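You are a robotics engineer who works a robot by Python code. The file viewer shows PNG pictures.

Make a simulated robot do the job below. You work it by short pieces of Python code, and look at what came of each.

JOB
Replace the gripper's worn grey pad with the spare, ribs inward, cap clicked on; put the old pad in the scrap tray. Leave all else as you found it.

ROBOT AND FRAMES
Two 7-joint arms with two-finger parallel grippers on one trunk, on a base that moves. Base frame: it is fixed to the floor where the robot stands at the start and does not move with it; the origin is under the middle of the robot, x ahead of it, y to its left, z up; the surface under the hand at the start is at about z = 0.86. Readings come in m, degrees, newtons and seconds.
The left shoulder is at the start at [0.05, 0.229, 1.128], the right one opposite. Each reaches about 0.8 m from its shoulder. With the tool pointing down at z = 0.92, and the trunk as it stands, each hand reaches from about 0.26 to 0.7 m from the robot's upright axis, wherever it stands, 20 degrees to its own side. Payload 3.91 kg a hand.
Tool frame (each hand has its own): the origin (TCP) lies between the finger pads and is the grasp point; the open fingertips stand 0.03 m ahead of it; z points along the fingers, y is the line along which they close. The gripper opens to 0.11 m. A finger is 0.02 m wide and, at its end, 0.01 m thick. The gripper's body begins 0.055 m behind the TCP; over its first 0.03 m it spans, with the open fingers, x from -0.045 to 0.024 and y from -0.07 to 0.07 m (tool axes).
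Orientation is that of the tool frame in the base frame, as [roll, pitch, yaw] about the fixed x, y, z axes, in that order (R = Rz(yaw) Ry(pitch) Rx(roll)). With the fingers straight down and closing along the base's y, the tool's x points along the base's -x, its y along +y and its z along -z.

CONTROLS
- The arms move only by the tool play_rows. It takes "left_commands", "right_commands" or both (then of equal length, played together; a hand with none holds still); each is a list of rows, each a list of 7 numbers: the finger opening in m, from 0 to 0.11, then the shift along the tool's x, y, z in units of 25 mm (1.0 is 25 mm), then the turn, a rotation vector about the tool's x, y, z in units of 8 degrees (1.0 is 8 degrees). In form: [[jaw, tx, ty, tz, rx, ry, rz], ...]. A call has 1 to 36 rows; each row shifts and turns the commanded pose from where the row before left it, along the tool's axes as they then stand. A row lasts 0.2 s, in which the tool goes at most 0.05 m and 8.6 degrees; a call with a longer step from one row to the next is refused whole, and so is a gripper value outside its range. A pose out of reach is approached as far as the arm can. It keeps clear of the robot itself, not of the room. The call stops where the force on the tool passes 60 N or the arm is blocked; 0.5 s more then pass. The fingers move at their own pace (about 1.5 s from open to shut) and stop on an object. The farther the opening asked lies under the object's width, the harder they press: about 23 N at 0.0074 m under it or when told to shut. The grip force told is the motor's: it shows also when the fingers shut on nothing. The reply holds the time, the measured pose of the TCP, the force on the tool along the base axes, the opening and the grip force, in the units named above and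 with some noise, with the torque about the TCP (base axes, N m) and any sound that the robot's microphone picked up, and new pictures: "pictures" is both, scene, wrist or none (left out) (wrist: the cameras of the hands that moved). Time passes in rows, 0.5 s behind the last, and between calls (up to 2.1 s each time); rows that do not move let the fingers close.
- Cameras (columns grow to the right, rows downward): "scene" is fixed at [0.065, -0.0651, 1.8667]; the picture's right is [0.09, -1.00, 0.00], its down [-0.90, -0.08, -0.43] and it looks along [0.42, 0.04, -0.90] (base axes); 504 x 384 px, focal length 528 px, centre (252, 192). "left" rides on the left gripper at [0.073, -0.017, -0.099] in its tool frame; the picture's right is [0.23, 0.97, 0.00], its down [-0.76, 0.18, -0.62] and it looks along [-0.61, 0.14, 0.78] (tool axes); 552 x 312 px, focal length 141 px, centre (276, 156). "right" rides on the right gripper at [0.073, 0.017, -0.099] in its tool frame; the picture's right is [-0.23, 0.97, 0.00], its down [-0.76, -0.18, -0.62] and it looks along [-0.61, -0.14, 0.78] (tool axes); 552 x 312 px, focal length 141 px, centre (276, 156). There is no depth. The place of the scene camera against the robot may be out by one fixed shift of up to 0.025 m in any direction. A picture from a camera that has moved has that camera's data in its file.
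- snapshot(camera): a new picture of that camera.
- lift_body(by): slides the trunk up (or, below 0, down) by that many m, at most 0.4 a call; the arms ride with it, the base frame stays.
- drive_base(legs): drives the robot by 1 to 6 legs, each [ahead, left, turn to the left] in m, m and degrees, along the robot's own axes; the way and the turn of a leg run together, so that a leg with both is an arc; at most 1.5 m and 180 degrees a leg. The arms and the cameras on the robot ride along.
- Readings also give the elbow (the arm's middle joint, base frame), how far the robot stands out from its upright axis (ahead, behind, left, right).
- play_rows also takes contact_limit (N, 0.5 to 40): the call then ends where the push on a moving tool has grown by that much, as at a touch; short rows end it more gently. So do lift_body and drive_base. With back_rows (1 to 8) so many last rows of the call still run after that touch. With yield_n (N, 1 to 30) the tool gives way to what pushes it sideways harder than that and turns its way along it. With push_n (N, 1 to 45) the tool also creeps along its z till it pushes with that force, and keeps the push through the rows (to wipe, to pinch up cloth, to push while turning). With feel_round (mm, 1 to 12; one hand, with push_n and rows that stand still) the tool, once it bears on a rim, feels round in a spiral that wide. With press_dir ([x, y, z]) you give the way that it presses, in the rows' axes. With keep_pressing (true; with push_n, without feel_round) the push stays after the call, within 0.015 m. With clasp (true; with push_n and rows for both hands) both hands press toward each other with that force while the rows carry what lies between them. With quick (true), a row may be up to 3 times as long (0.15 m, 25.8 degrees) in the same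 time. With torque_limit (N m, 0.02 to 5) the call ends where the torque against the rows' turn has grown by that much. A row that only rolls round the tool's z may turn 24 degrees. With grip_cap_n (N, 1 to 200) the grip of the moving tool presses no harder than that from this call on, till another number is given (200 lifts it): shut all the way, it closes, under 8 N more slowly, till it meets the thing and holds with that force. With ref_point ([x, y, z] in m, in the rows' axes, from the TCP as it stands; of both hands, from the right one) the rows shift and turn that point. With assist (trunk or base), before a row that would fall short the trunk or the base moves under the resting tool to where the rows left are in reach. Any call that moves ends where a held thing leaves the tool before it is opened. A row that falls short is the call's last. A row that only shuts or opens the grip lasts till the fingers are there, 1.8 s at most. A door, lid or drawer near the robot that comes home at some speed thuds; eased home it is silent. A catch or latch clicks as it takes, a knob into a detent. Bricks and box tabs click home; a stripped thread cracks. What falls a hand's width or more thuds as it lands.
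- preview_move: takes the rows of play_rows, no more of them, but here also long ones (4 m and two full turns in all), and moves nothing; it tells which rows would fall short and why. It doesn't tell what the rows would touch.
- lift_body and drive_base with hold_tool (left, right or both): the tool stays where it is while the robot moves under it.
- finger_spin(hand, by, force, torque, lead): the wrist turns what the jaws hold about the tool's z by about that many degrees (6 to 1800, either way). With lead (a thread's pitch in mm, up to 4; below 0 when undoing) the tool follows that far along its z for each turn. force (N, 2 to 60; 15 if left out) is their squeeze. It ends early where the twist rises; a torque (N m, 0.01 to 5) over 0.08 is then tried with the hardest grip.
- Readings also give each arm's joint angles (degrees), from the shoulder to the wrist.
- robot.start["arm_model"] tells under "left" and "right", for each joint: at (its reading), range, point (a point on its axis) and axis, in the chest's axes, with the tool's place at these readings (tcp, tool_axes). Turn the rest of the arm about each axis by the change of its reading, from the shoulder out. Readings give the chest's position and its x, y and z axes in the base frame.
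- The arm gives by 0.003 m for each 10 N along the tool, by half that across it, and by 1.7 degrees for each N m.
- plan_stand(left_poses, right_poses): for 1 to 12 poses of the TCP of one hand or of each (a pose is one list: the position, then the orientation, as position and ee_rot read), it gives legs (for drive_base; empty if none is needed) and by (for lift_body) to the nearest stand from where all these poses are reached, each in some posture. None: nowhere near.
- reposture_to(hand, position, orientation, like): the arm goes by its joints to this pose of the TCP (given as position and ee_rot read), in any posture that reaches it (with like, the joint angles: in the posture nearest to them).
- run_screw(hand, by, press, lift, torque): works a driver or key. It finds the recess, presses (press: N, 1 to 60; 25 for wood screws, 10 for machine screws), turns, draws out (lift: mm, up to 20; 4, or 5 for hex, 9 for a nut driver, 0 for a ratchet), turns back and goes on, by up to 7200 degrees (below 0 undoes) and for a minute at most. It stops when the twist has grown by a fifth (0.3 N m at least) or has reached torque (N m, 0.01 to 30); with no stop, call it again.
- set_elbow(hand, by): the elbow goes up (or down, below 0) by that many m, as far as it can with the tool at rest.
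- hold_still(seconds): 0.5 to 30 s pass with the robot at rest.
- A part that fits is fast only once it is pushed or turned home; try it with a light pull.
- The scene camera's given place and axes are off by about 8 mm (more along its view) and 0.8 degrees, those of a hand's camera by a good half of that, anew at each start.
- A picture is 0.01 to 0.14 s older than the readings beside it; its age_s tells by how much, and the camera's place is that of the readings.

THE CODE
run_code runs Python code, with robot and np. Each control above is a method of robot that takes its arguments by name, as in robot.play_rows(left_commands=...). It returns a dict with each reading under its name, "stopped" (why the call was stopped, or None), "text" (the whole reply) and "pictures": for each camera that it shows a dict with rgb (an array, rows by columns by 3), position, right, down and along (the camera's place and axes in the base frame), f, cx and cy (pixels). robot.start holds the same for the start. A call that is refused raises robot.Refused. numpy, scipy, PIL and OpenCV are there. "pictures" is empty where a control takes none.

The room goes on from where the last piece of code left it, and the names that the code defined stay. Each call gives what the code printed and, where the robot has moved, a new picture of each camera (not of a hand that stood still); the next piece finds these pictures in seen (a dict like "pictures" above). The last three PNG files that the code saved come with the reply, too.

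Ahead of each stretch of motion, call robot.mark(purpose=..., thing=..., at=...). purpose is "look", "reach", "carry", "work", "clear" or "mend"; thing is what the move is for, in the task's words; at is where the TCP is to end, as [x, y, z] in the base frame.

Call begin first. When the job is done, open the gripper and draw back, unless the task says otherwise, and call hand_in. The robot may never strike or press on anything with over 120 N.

Request:
begin()

```text
The code runs in /workdir/runs/start0.
time: 0.0
left_position: [0.3336, 0.1131, 1.3638]
left_ee_rot: [-179.9, -0.1, -180.0]
left_force: [0.1, -0.6, 0.4]
left_wrist_torque: [0.0, -0.05, -0.05]
left_width: 0.1101
left_gripper_force: 0.0
left_joint angles: [161.5, 17.8, -117.2, 69.3, -27.3, 115.2, -130.9]
left_elbow: [0.1568, 0.3068, 1.4139]
right_position: [0.3923, -0.1411, 1.1961]
right_ee_rot: [180.0, 0.1, -180.0]
right_force: [0.2, -0.1, -0.4]
right_wrist_torque: [0.01, 0.0, 0.0]
right_width: 0.1102
right_gripper_force: 0.2
right_joint angles: [128.1, 35.5, -91.2, 96.0, -56.0, 106.7, -114.7]
right_elbow: [0.2547, -0.3953, 1.2904]
trunk travel left (down, up): [-0.348, 0.155]
robot x, y, heading: [0.0009, 0.0023, -0.1]
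stands out: [0.437, 0.295, 0.381, 0.453]
chest position: [-0.0003, 0.0009, 1.1278]
chest axes: [[1.0, 0.0, 0.0], [0.0, 1.0, 0.0], [0.0, 0.0, 1.0]]
at 0 s; pictures: scene, right, left
```

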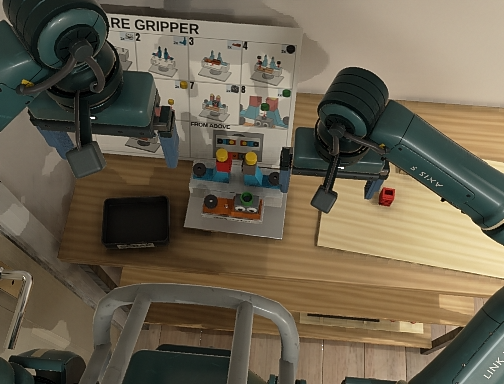

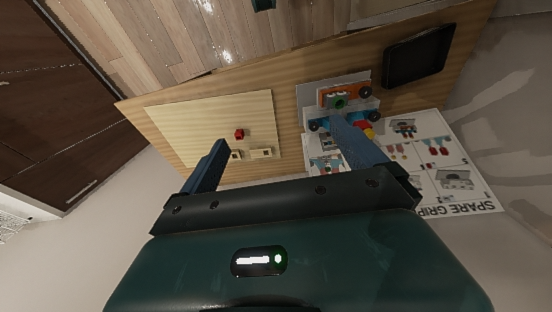

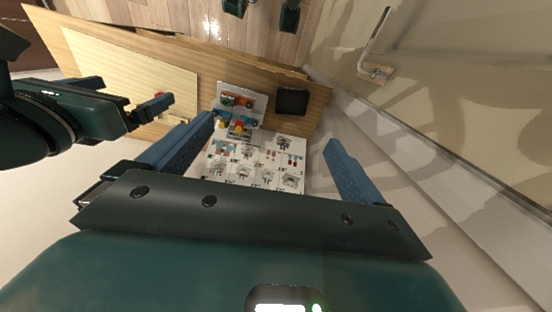

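```python
from PIL import Image
import json
print(robot.start.keys())
P=robot.start['pictures']
for k,v in P.items():
    print(k,{a:(b if a!='rgb' else b.shape) for a,b in v.items()})
def crop(p,box,s,name):
    im=Image.fromarray(p['rgb'] if isinstance(p,dict) else p).crop(box)
    im=im.resize((int(im.width*s),int(im.height*s)),Image.BICUBIC); im.save(name)
crop(P['scene'],(90,0,320,160),6,'a.png')
crop(P['scene'],(170,120,310,250),9,'b.png')
crop(P['right'],(200,60,510,230),5,'c.png')
print(robot.start['arm_model'])
```

```text
dict_keys(['stopped', 'text', 'time', 'left_position', 'left_ee_rot', 'left_force', 'left_wrist_torque', 'left_width', 'left_gripper_force', 'left_joint angles', 'left_elbow', 'right_position', 'right_ee_rot', 'right_force', 'right_wrist_torque', 'right_width', 'right_gripper_force', 'right_joint angles', 'right_elbow', 'trunk travel left (down, up)', 'robot x, y, heading', 'stands out', 'chest position', 'chest axes', 'pictures', 'arm_model'])
scene {'position': array([ 0.065 , -0.0651,  1.8667]), 'right': array([ 0.0869, -0.9962,  0.    ]), 'down': array([-0.9013, -0.0786, -0.426 ]), 'along': array([ 0.4244,  0.037 , -0.9047]), 'f': 527.5, 'cx': 252.0, 'cy': 192.0, 'age_s': 0.093, 'rgb': (384, 504, 3)}
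right {'position': array([ 0.3184, -0.1237,  1.2967]), 'right': array([0.2268, 0.9739, 0.0016]), 'down': array([ 0.7619, -0.1784,  0.6227]), 'along': array([ 0.6067, -0.14  , -0.7825]), 'f': 140.8, 'cx': 276.0, 'cy': 156.0, 'age_s': 0.031, 'rgb': (312, 552, 3)}
left {'position': array([0.2599, 0.0953, 1.4626]), 'right': array([-0.226 ,  0.9741, -0.0016]), 'down': array([0.7606, 0.1775, 0.6245]), 'along': array([ 0.6086,  0.1399, -0.781 ]), 'f': 140.8, 'cx': 276.0, 'cy': 156.0, 'age_s': 0.034, 'rgb': (312, 552, 3)}
{'left': {'at': [161.5, 17.78, -117.17, 69.25, -27.25, 115.16, -130.89], 'range': [[-66.0, 170.0], [-23.0, 147.0], [-147.0, 147.0], [2.0, 144.0], [-164.0, 164.0], [-115.0, 115.0], [-172.0, 172.0]], 'point': [[0.05, 0.1646, 0.0], [0.05, 0.229, 0.0], [0.0781, 0.2574, 0.084], [0.154, 0.3067, 0.2822], [0.2129, 0.2528, 0.3391], [0.3338, 0.1132, 0.4259], [0.3338, 0.1132, 0.3709]], 'axis': [[0.0, -1.0, 0.0], [-0.9483, 0.0, 0.3173], [-0.3021, -0.3054, -0.903], [0.7995, 0.4348, -0.4145], [-0.5925, 0.6841, -0.4254], [0.7559, 0.6547, -0.0001], [-0.0001, 0.0002, 1.0]], 'slides': [False, False, False, False, False, False, False], 'tcp': [0.3338, 0.1132, 0.2359], 'tool_axes': [[-1.0, -0.0001, -0.0001], [-0.0001, 1.0, -0.0002], [0.0001, -0.0002, -1.0]]}, 'right': {'at': [128.05, 35.45, -91.15, 95.98, -56.05, 106.7, -114.66], 'range': [[-66.0, 170.0], [-23.0, 147.0], [-147.0, 147.0], [2.0, 144.0], [-164.0, 164.0], [-115.0, 115.0], [-172.0, 172.0]], 'point': [[0.05, -0.1646, 0.0], [0.05, -0.229, 0.0], [0.1097, -0.2829, 0.0467], [0.2582, -0.3925, 0.1625], [0.3103, -0.3188, 0.2008], [0.3918, -0.1412, 0.2594], [0.3919, -0.1412, 0.2044]], 'axis': [[0.0, -1.0, 0.0], [0.6164, 0.0, -0.7874], [0.6414, -0.58, 0.5021], [-0.6071, 0.0164, 0.7945], [0.3996, 0.8705, 0.2874], [-0.9088, 0.4172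, -0.0001], [0.0001, 0.0, -1.0]], 'slides': [False, False, False, False, False, False, False], 'tcp': [0.3919, -0.1412, 0.0694], 'tool_axes': [[-1.0, 0.0001, -0.0001], [0.0001, 1.0, 0.0], [0.0001, 0.0, -1.0]]}}
at 0 s; pictures: a.png, b.png, c.png
```

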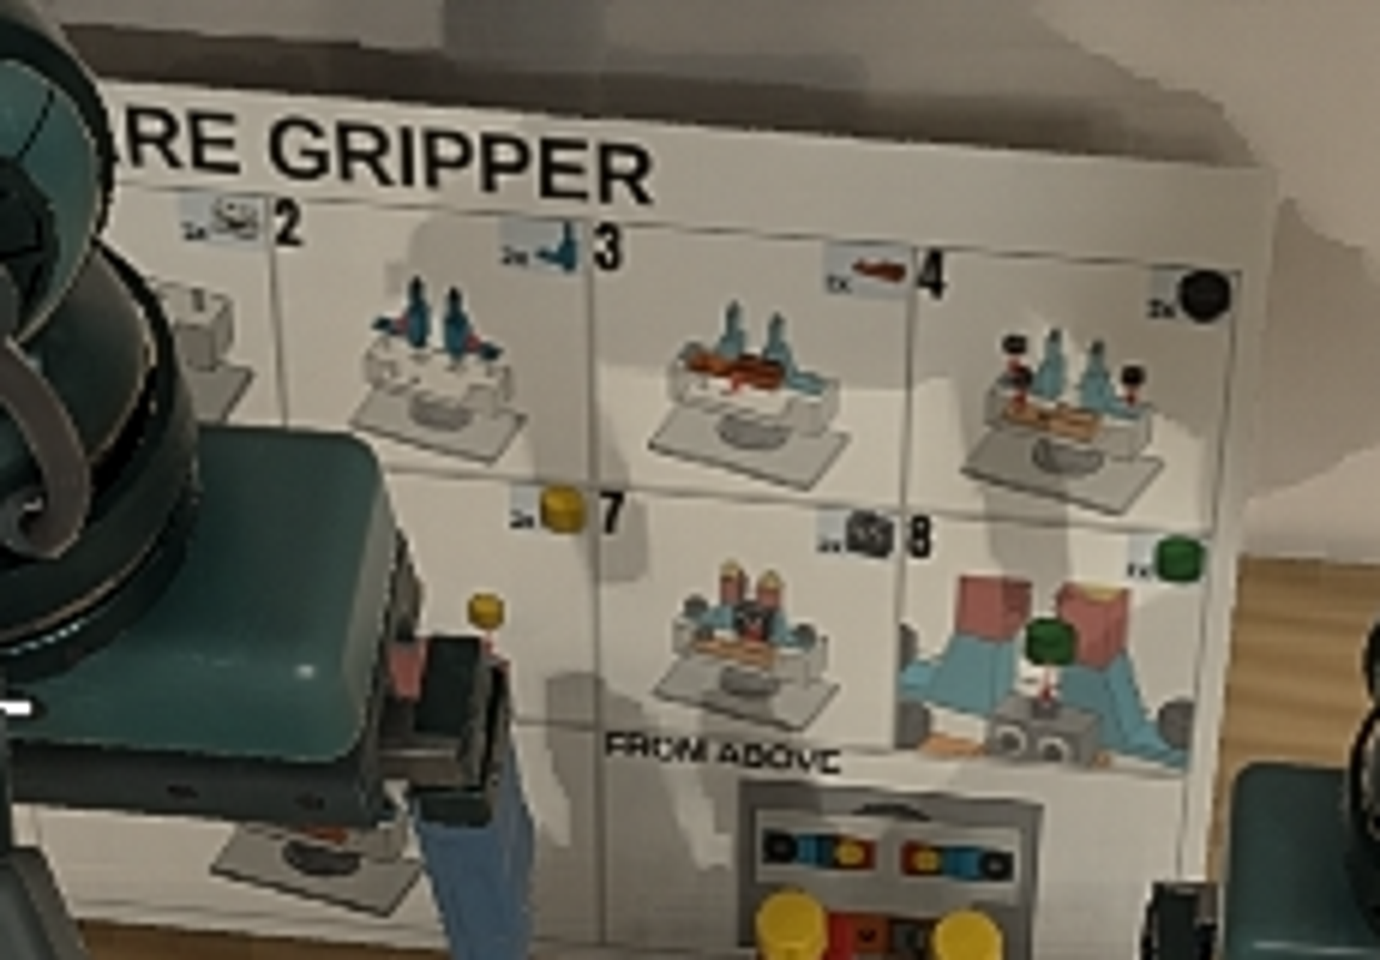

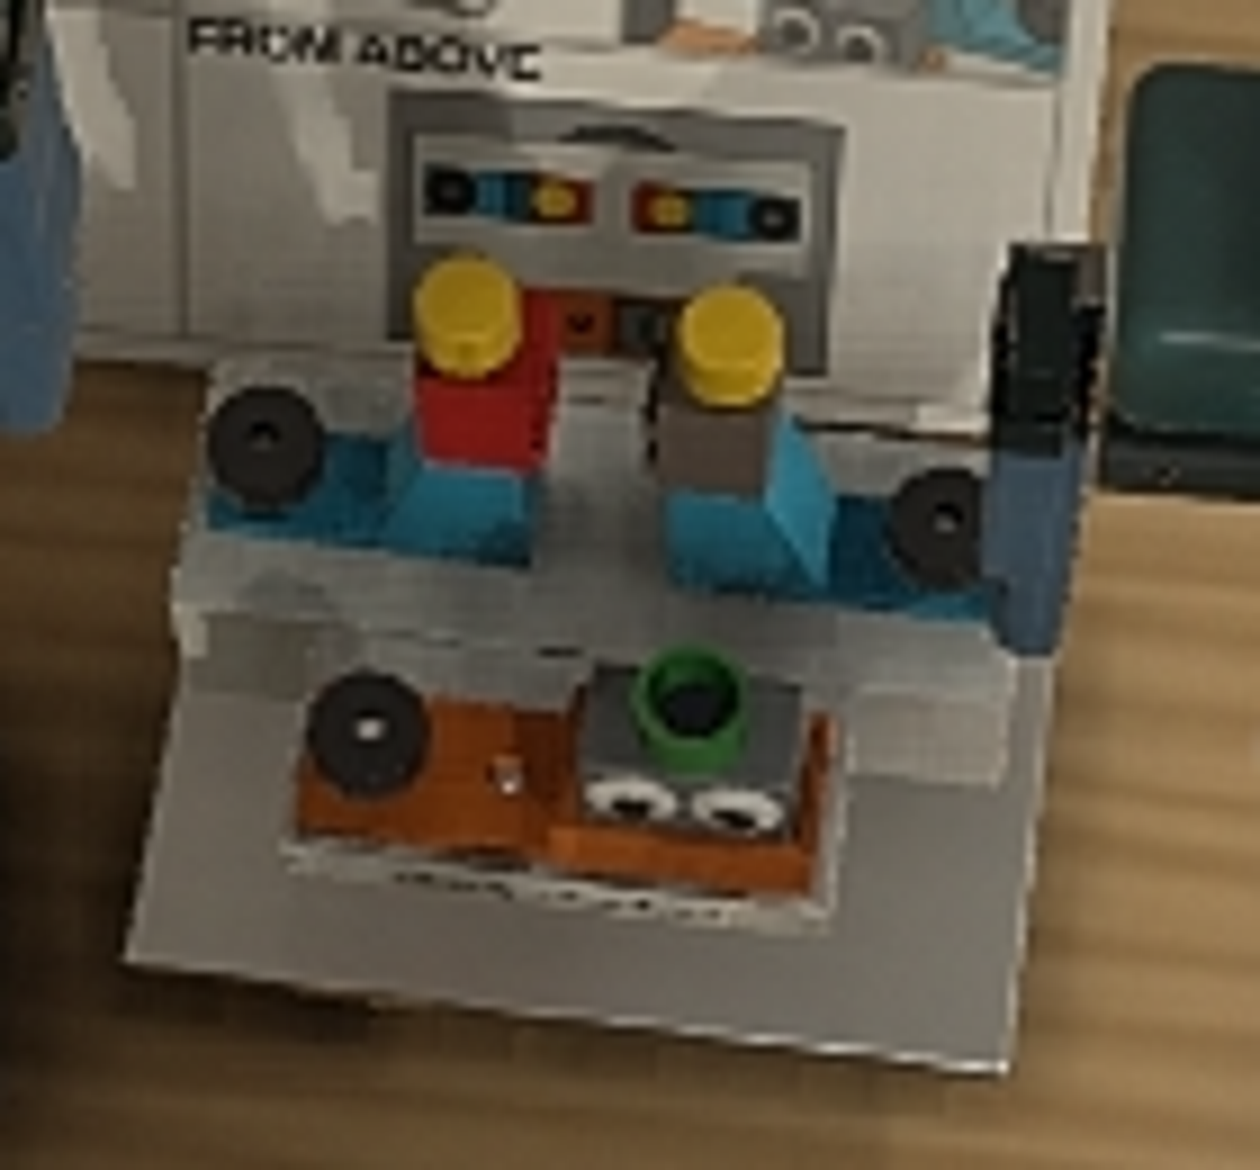

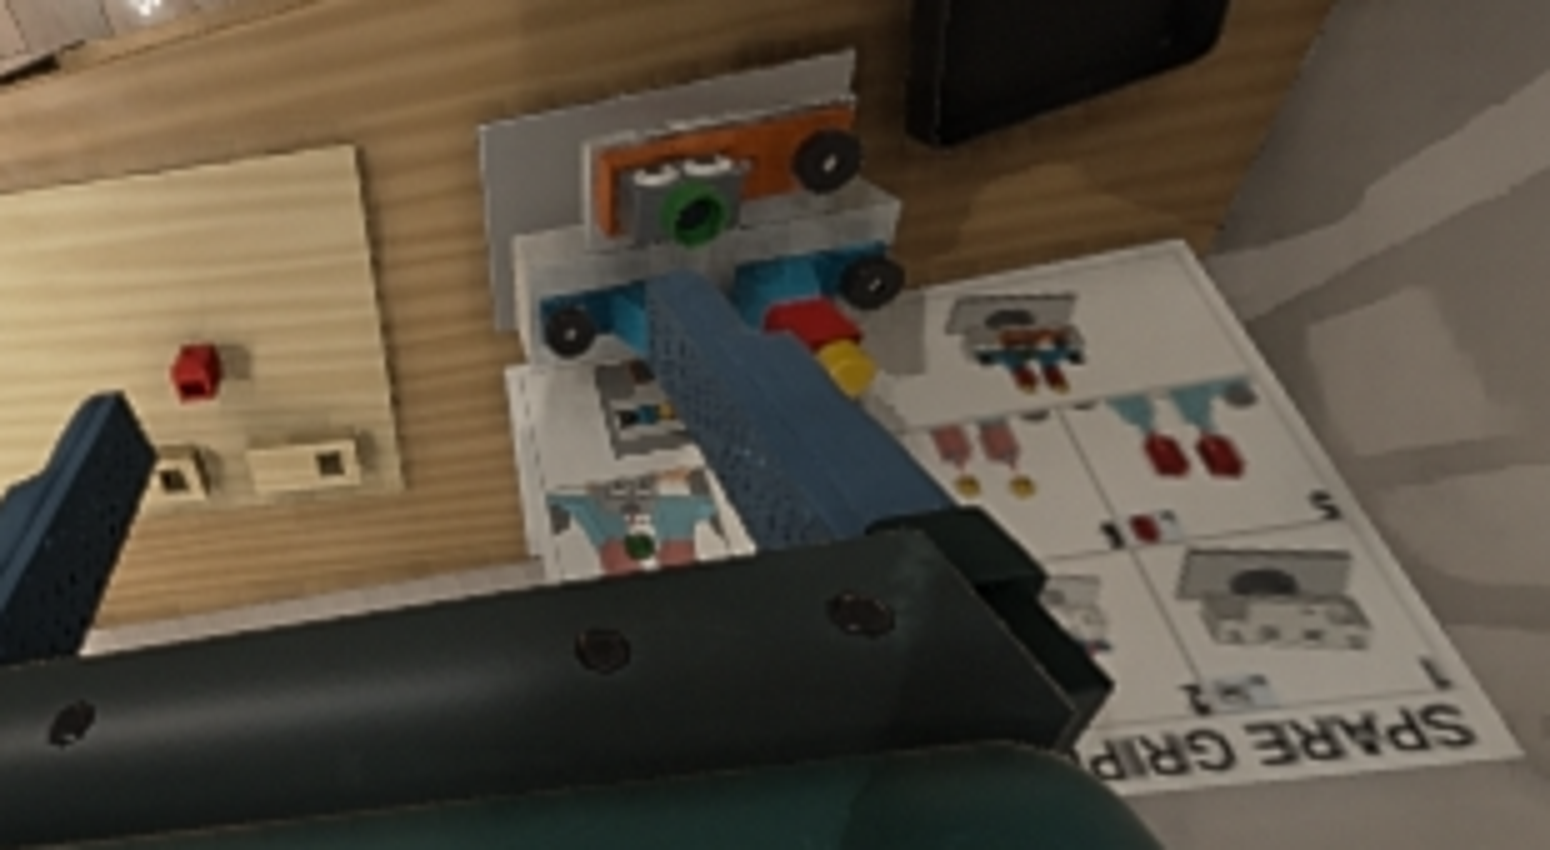

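```python
def snap(cam,n=6):
    ps=[robot.snapshot(camera=cam)['pictures'][cam] for _ in range(n)]
    p=dict(ps[-1]); p['rgb']=np.mean([q['rgb'].astype(float) for q in ps],0).round().astype(np.uint8)
    for k in ('position','right','down','along'): p[k]=np.mean([q[k] for q in ps],0)
    return p
S0=snap('scene');R0=snap('right');L0=snap('left')
crop(S0,(360,170,420,220),18,'a.png')
crop(R0,(220,115,290,175),16,'b.png')
crop(L0,(190,70,320,200),9,'c.png')
```

```text
at 0 s; pictures: a.png, b.png, c.png
```

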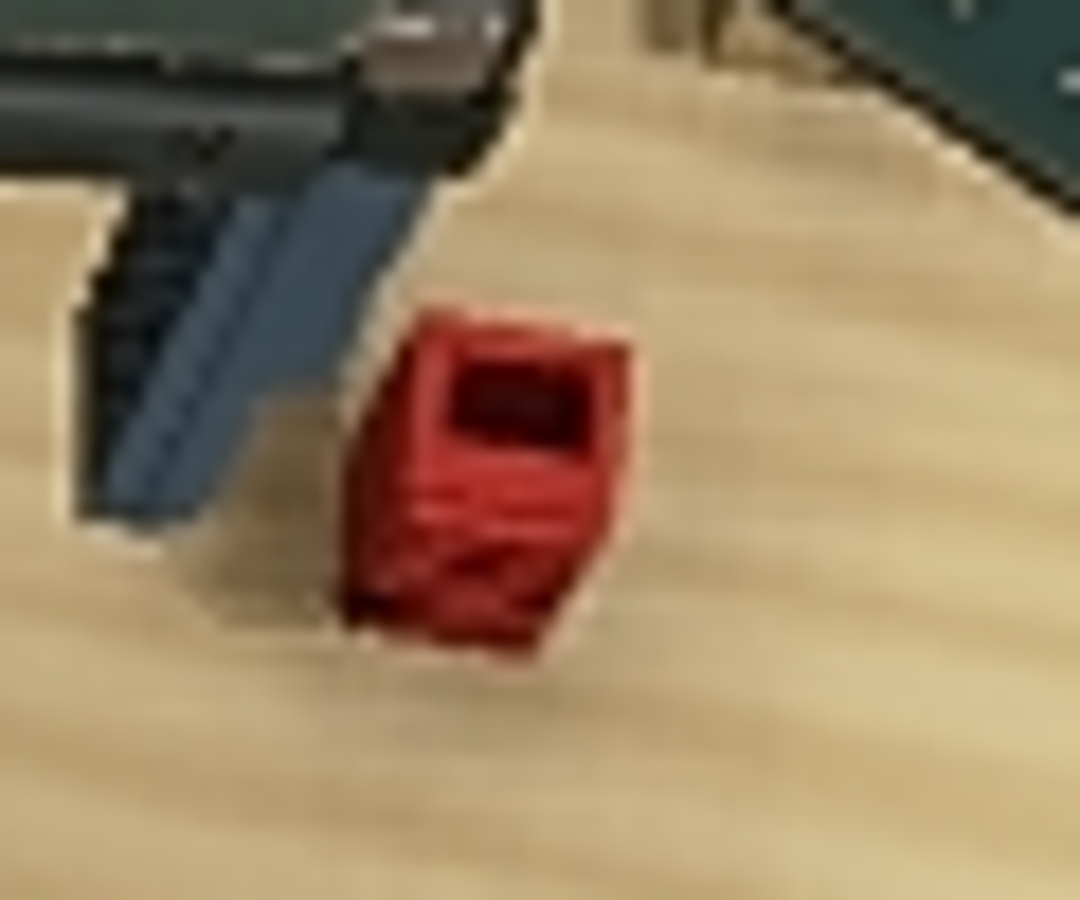

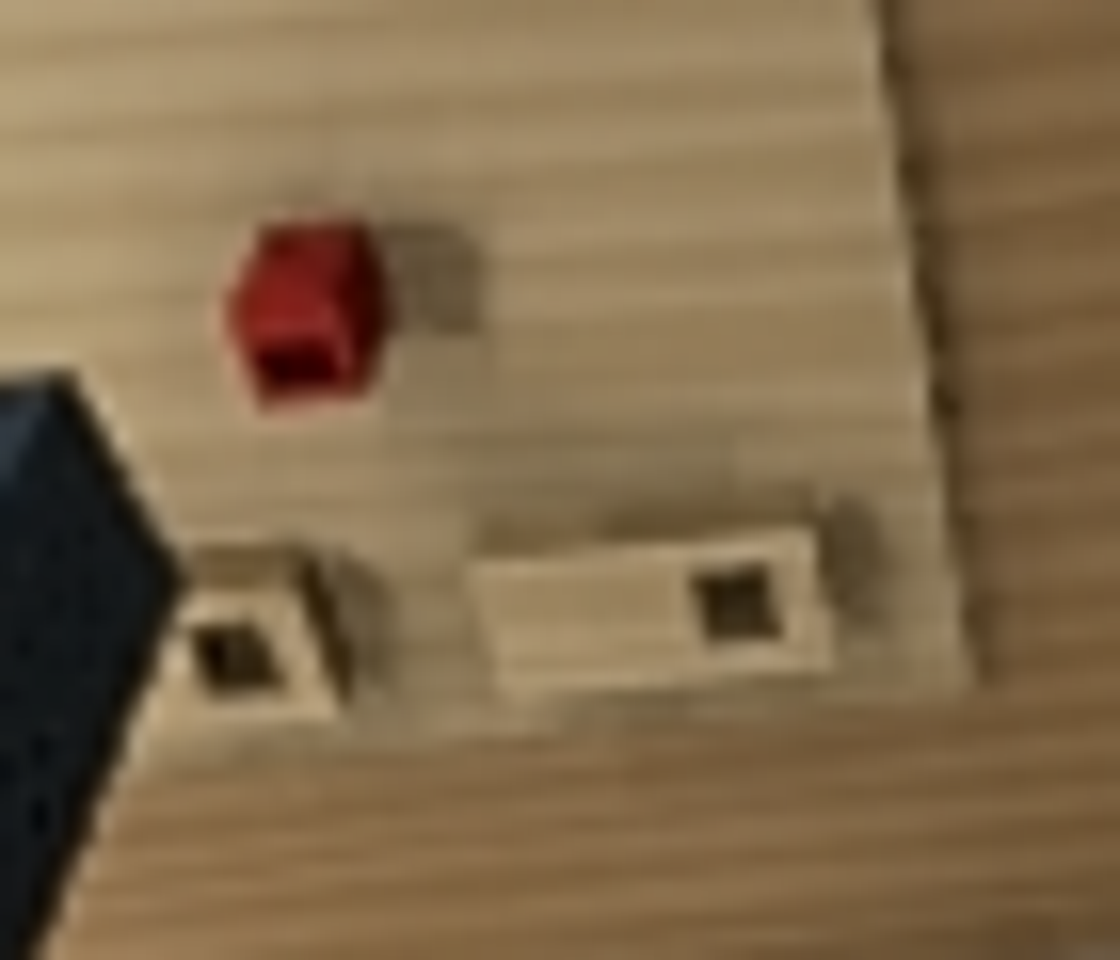

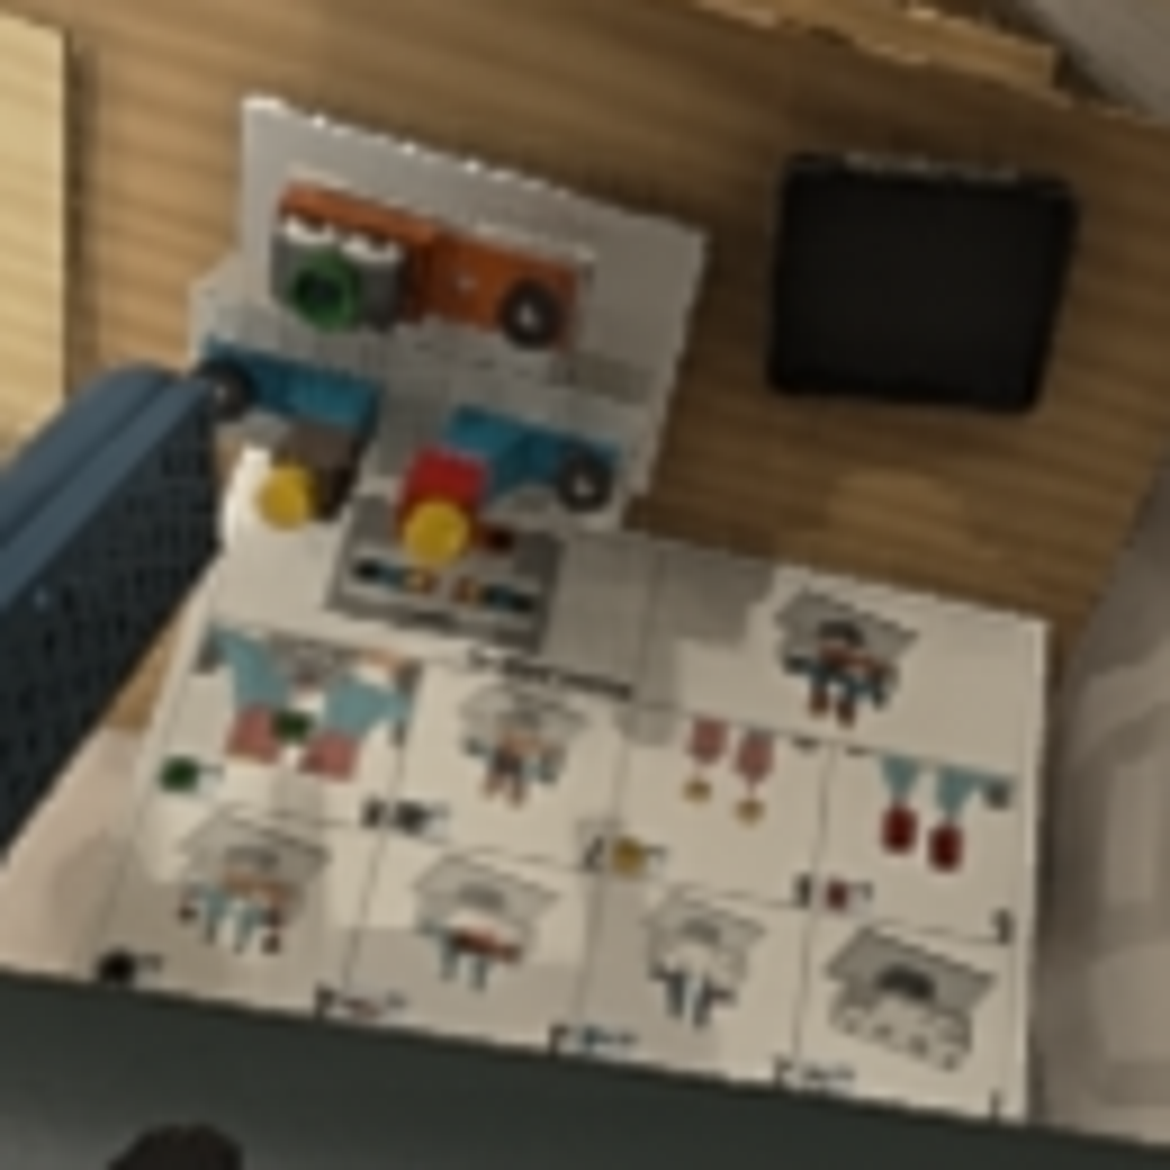

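```python
from scipy.spatial.transform import Rotation as Rot
def ray(p,u,v):
    d=p['along']+p['right']*(u-p['cx'])/p['f']+p['down']*(v-p['cy'])/p['f']
    return np.array(p['position']),d/np.linalg.norm(d)
def onz(p,u,v,z):
    o,d=ray(p,u,v); return o+d*(z-o[2])/d[2]
def proj(p,X):
    d=np.array(X)-p['position']; z=d@p['along']
    return np.stack([p['cx']+p['f']*(d@p['right'])/z,p['cy']+p['f']*(d@p['down'])/z],-1)
def tri(obs):
    A=np.zeros((3,3));b=np.zeros(3)
    for p,u,v in obs:
        o,d=ray(p,u,v);M=np.eye(3)-np.outer(d,d);A+=M;b+=M@o
    X=np.linalg.solve(A,b)
    return X.round(4),[ (proj(p,X)-[u,v]).round(1) for p,u,v in obs]
np.set_printoptions(precision=4,suppress=True)
s=lambda x,y:(S0,170+x/9,120+y/9)
l=lambda x,y:(L0,190+x/9,70+y/9)
r=lambda x,y:(R0,200+x/5,60+y/5)
print('capR',tri([s(732,330),l(285,500)]))
print('capL',tri([s(467,303),l(437,535),r(848,372)]))
print('green',tri([s(692,692),l(325,293),r(697,215)]))
print('knobL',tri([s(264,440),l(585,485),r(875,283)]))
print('knobF',tri([s(369,728),l(533,316),r(830,161)]))
print('knobR',tri([s(945,520),l(222,393),r(567,333)]))
print('plate FR',tri([s(1008,1072),l(245,100),r(480,127)]))
print('plate FL',tri([s(126,960),l(708,235),r(853,48)]))
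print('spare top',tri([(S0,360+520/18,170+402/18),(R0,220+298/16,115+362/16)]))
print('tray',[onz(S0,u,v,0.885) for u,v in [(104,198),(170,195),(169,243),(102,244)]])
crop(S0,(80,170,200,270),9,'a.png')
crop(S0,(205,140,275,200),18,'b.png')
```

```text
capR (array([ 0.5021, -0.0258,  1.0607]), [array([-0. ,  4.4]), array([-0.2,  2.5])])
capL (array([0.5054, 0.0268, 1.0513]), [array([-0.1,  6. ]), array([0.3, 1.4]), array([-0.3,  3.2])])
green (array([ 0.4381, -0.0234,  1.0237]), [array([-0.1,  6.3]), array([-0.4,  1.7]), array([1., 3.])])
knobL (array([0.507 , 0.0726, 0.9841]), [array([0.1, 5.5]), array([0.1, 1. ]), array([0.1, 2.9])])
knobF (array([0.4427, 0.0429, 0.9867]), [array([-0.1,  5.4]), array([-0.3,  1.3]), array([0.8, 2.6])])
knobR (array([ 0.4986, -0.0702,  0.9874]), [array([0. , 5.7]), array([0.1, 1.1]), array([0.5, 2.9])])
plate FR (array([ 0.4153, -0.0908,  0.8985]), [array([-1.1,  3.8]), array([-0.8,  1. ]), array([0.5, 1.3])])
plate FL (array([0.4281, 0.1019, 0.883 ]), [array([0.3, 4.9]), array([-0.4,  0.9]), array([1.2, 2.3])])
spare top (array([ 0.5472, -0.3089,  0.8714]), [array([0.2, 3.8]), array([0.8, 2.1])])
tray [array([0.4857, 0.2755, 0.885 ]), array([0.5041, 0.142 , 0.885 ]), array([0.4008, 0.1281, 0.885 ]), array([0.3873, 0.259 , 0.885 ])]
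at 0 s; pictures: a.png, b.png
```

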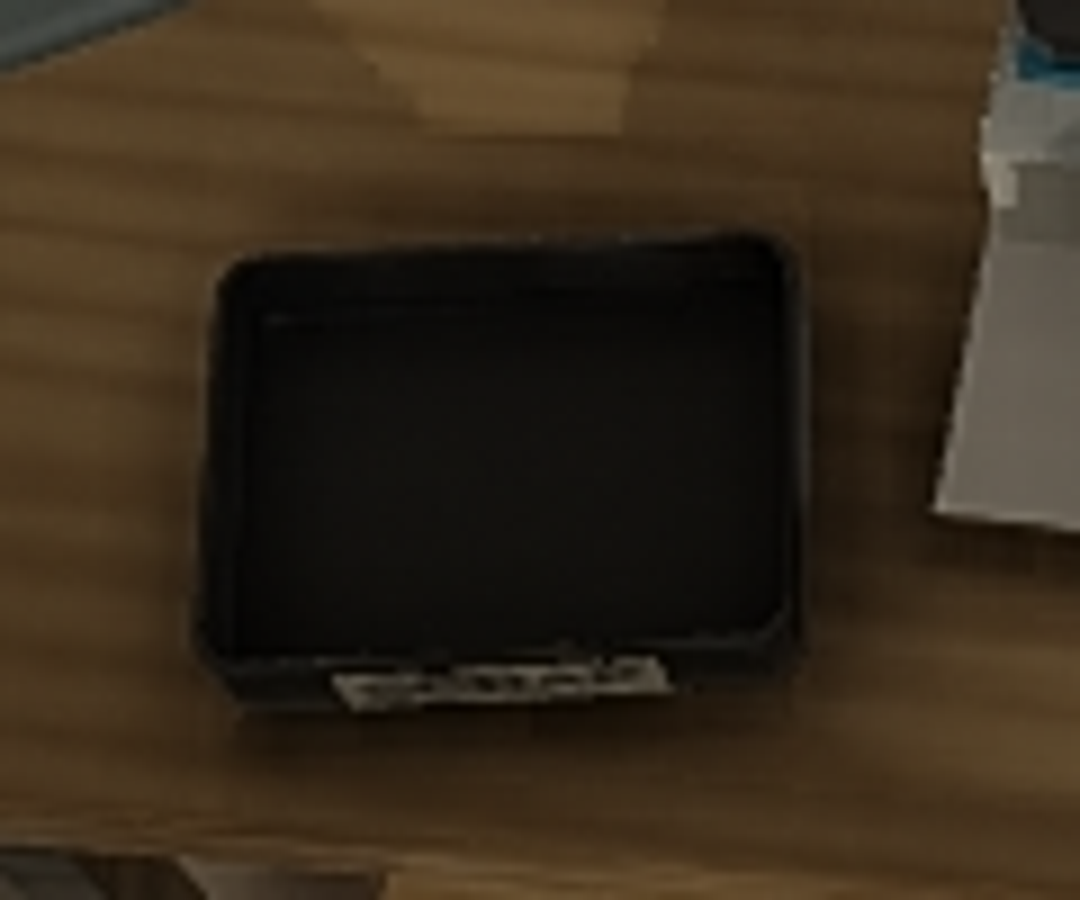

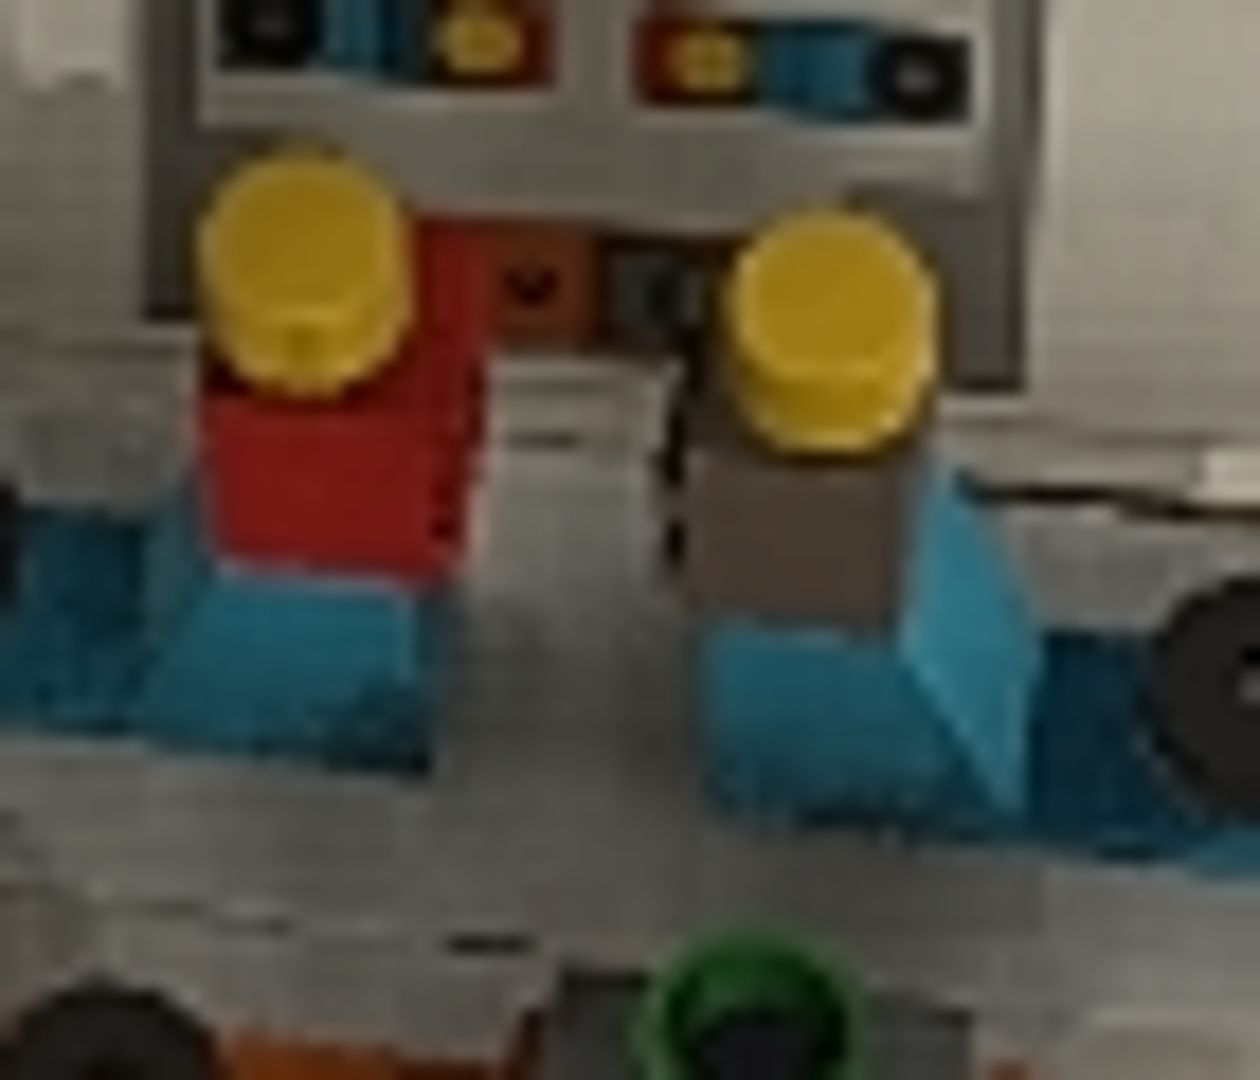

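```python
from PIL import ImageDraw
def pose(rd,h):
    return np.array(rd[h+'_position']),Rot.from_euler('xyz',rd[h+'_ee_rot'],degrees=True).as_matrix()
def over(p,box,s,name,pts=[],lines=[],gain=1.0,gamma=1.0,grid=0):
    a=(255*np.clip((p['rgb']/255.*gain),0,1)**gamma).astype(np.uint8)
    im=Image.fromarray(a).crop(box); im=im.resize((int(im.width*s),int(im.height*s)),Image.BICUBIC)
    d=ImageDraw.Draw(im)
    f=lambda X:tuple((proj(p,X)-box[:2])*s)
    for X in pts:
        u,v=f(X); d.ellipse([u-3,v-3,u+3,v+3],outline=(0,255,0))
    for L in lines:
        d.line([f(X) for X in L],fill=(0,255,0),width=1)
    if name: im.save(name)
    return im
def tips(rd,h):
    p,R=pose(rd,h);w=rd[h+'_width']/2;out=[]
    for sg in(1,-1):
        out.append([p+R@np.array([x,sg*y,0.03]) for x,y in[(.01,w),(.01,w+.01),(-.01,w+.01),(-.01,w),(.01,w)]])
        out.append([p+R@np.array([.01,sg*w,z]) for z in(0.03,-0.03)])
        out.append([p+R@np.array([-.01,sg*w,z]) for z in(0.03,-0.03)])
    return out
st=robot.start
over(S0,(20,90,400,220),4,'a.png',lines=tips(st,'left')+tips(st,'right'),gamma=.7)
over(R0,(140,90,440,240),5,'b.png',lines=tips(st,'right'),gamma=.7)
over(L0,(100,80,400,230),5,'c.png',lines=tips(st,'left')+tips(st,'right'),gamma=.7)
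```

```text
at 0 s; pictures: a.png, b.png, c.png
```

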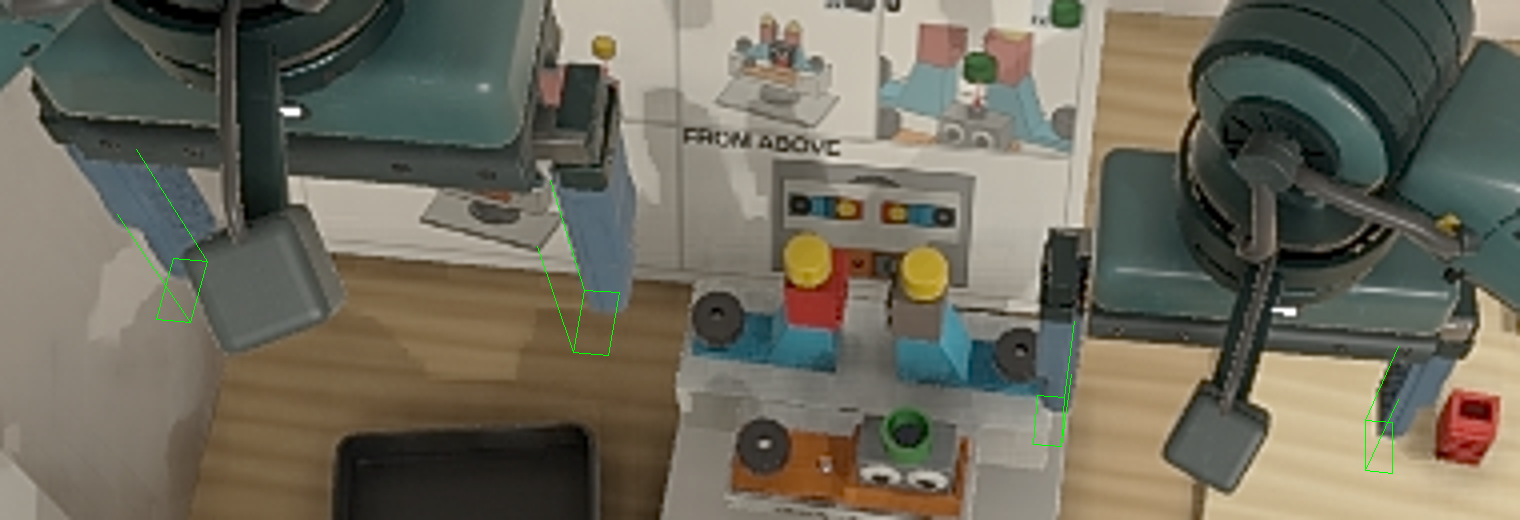

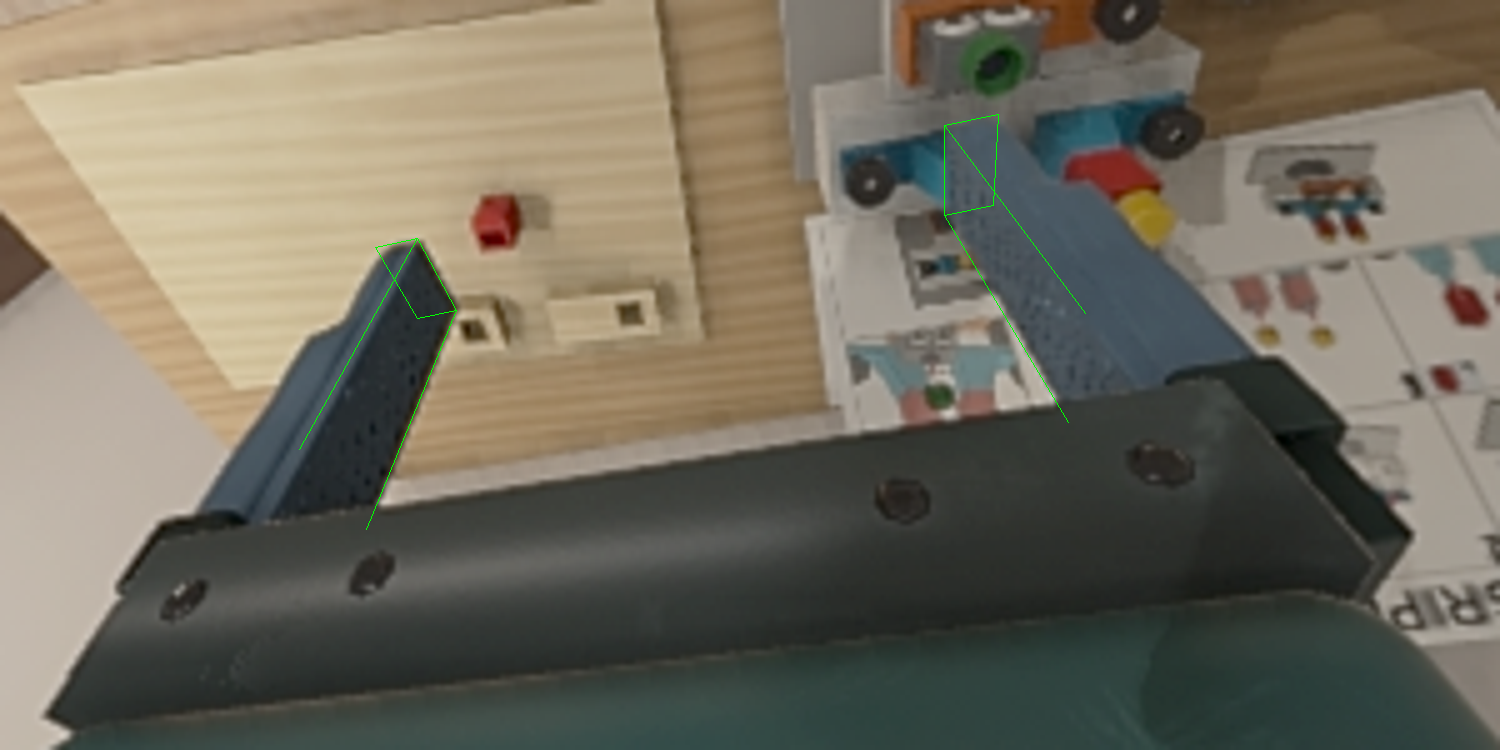

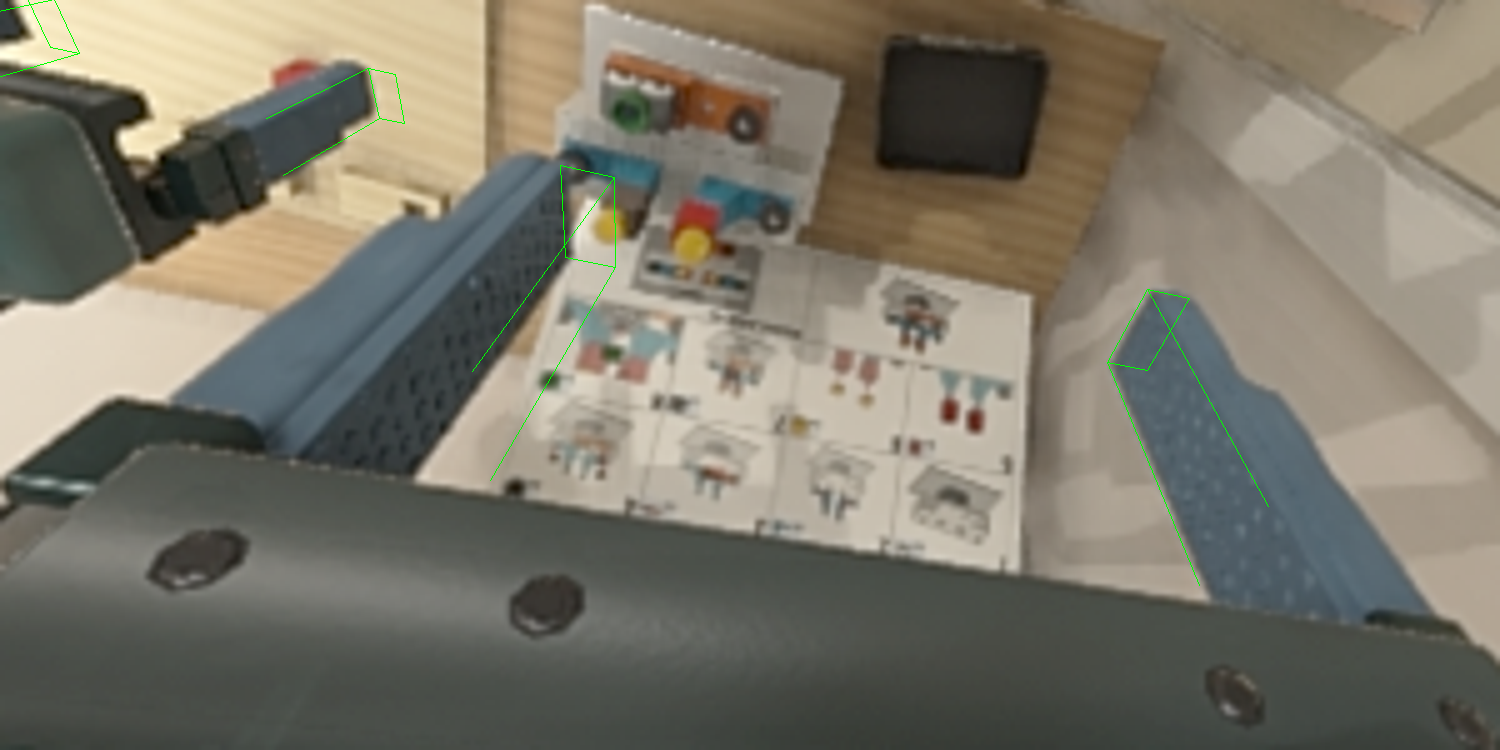

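```python
q=robot.snapshot(camera='left');print(q.keys(),q['text'])
for i in range(3):
    q=robot.snapshot(camera='left')['pictures']['left'];print(q['position'],q['right'],q['along'])
def tiles(items,name,s=12,half=20,cols=3,gamma=.7):
    W=2*half*s
    rows=(len(items)+cols-1)//cols
    out=Image.new('RGB',(W*cols,W*rows))
    for i,(p,u,v) in enumerate(items):
        box=(u-half,v-half,u+half,v+half)
        im=over(p,box,s,None,gamma=gamma);d=ImageDraw.Draw(im)
        for k in range(box[0],box[2]):
            if k%5==0:
                d.text(((k-box[0])*s-8,2),str(k),fill=(0,255,0))
                for j in range(box[1],box[3]):
                    if j%5==0:
                        x,y=(k-box[0])*s,(j-box[1])*s; d.line([x-2,y,x+2,y],fill=(0,255,0));d.line([x,y-2,x,y+2],fill=(0,255,0))
        for j in range(box[1],box[3]):
            if j%5==0:d.text((2,(j-box[1])*s-5),str(j),fill=(0,255,0))
        out.paste(im,((i%cols)*W,(i//cols)*W))
    out.save(name)
tiles([(L0,210,120),(L0,330,145),(L0,170,100),(R0,225,145),(R0,330,125),(S0,380,190)],'a.png')
tiles([(S0,170,160),(S0,285,185),(S0,65,150),(L0,100,85)],'b.png',cols=2)
```

```text
dict_keys(['stopped', 'text', 'taken', 'pictures']) taken
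[0.2599 0.0953 1.4626] [-0.226   0.9741 -0.0016] [ 0.6086  0.1399 -0.781 ]
[0.2599 0.0953 1.4626] [-0.226   0.9741 -0.0016] [ 0.6086  0.1399 -0.781 ]
[0.2599 0.0953 1.4626] [-0.226   0.9741 -0.0016] [ 0.6086  0.1399 -0.781 ]
at 0 s; pictures: a.png, b.png
```

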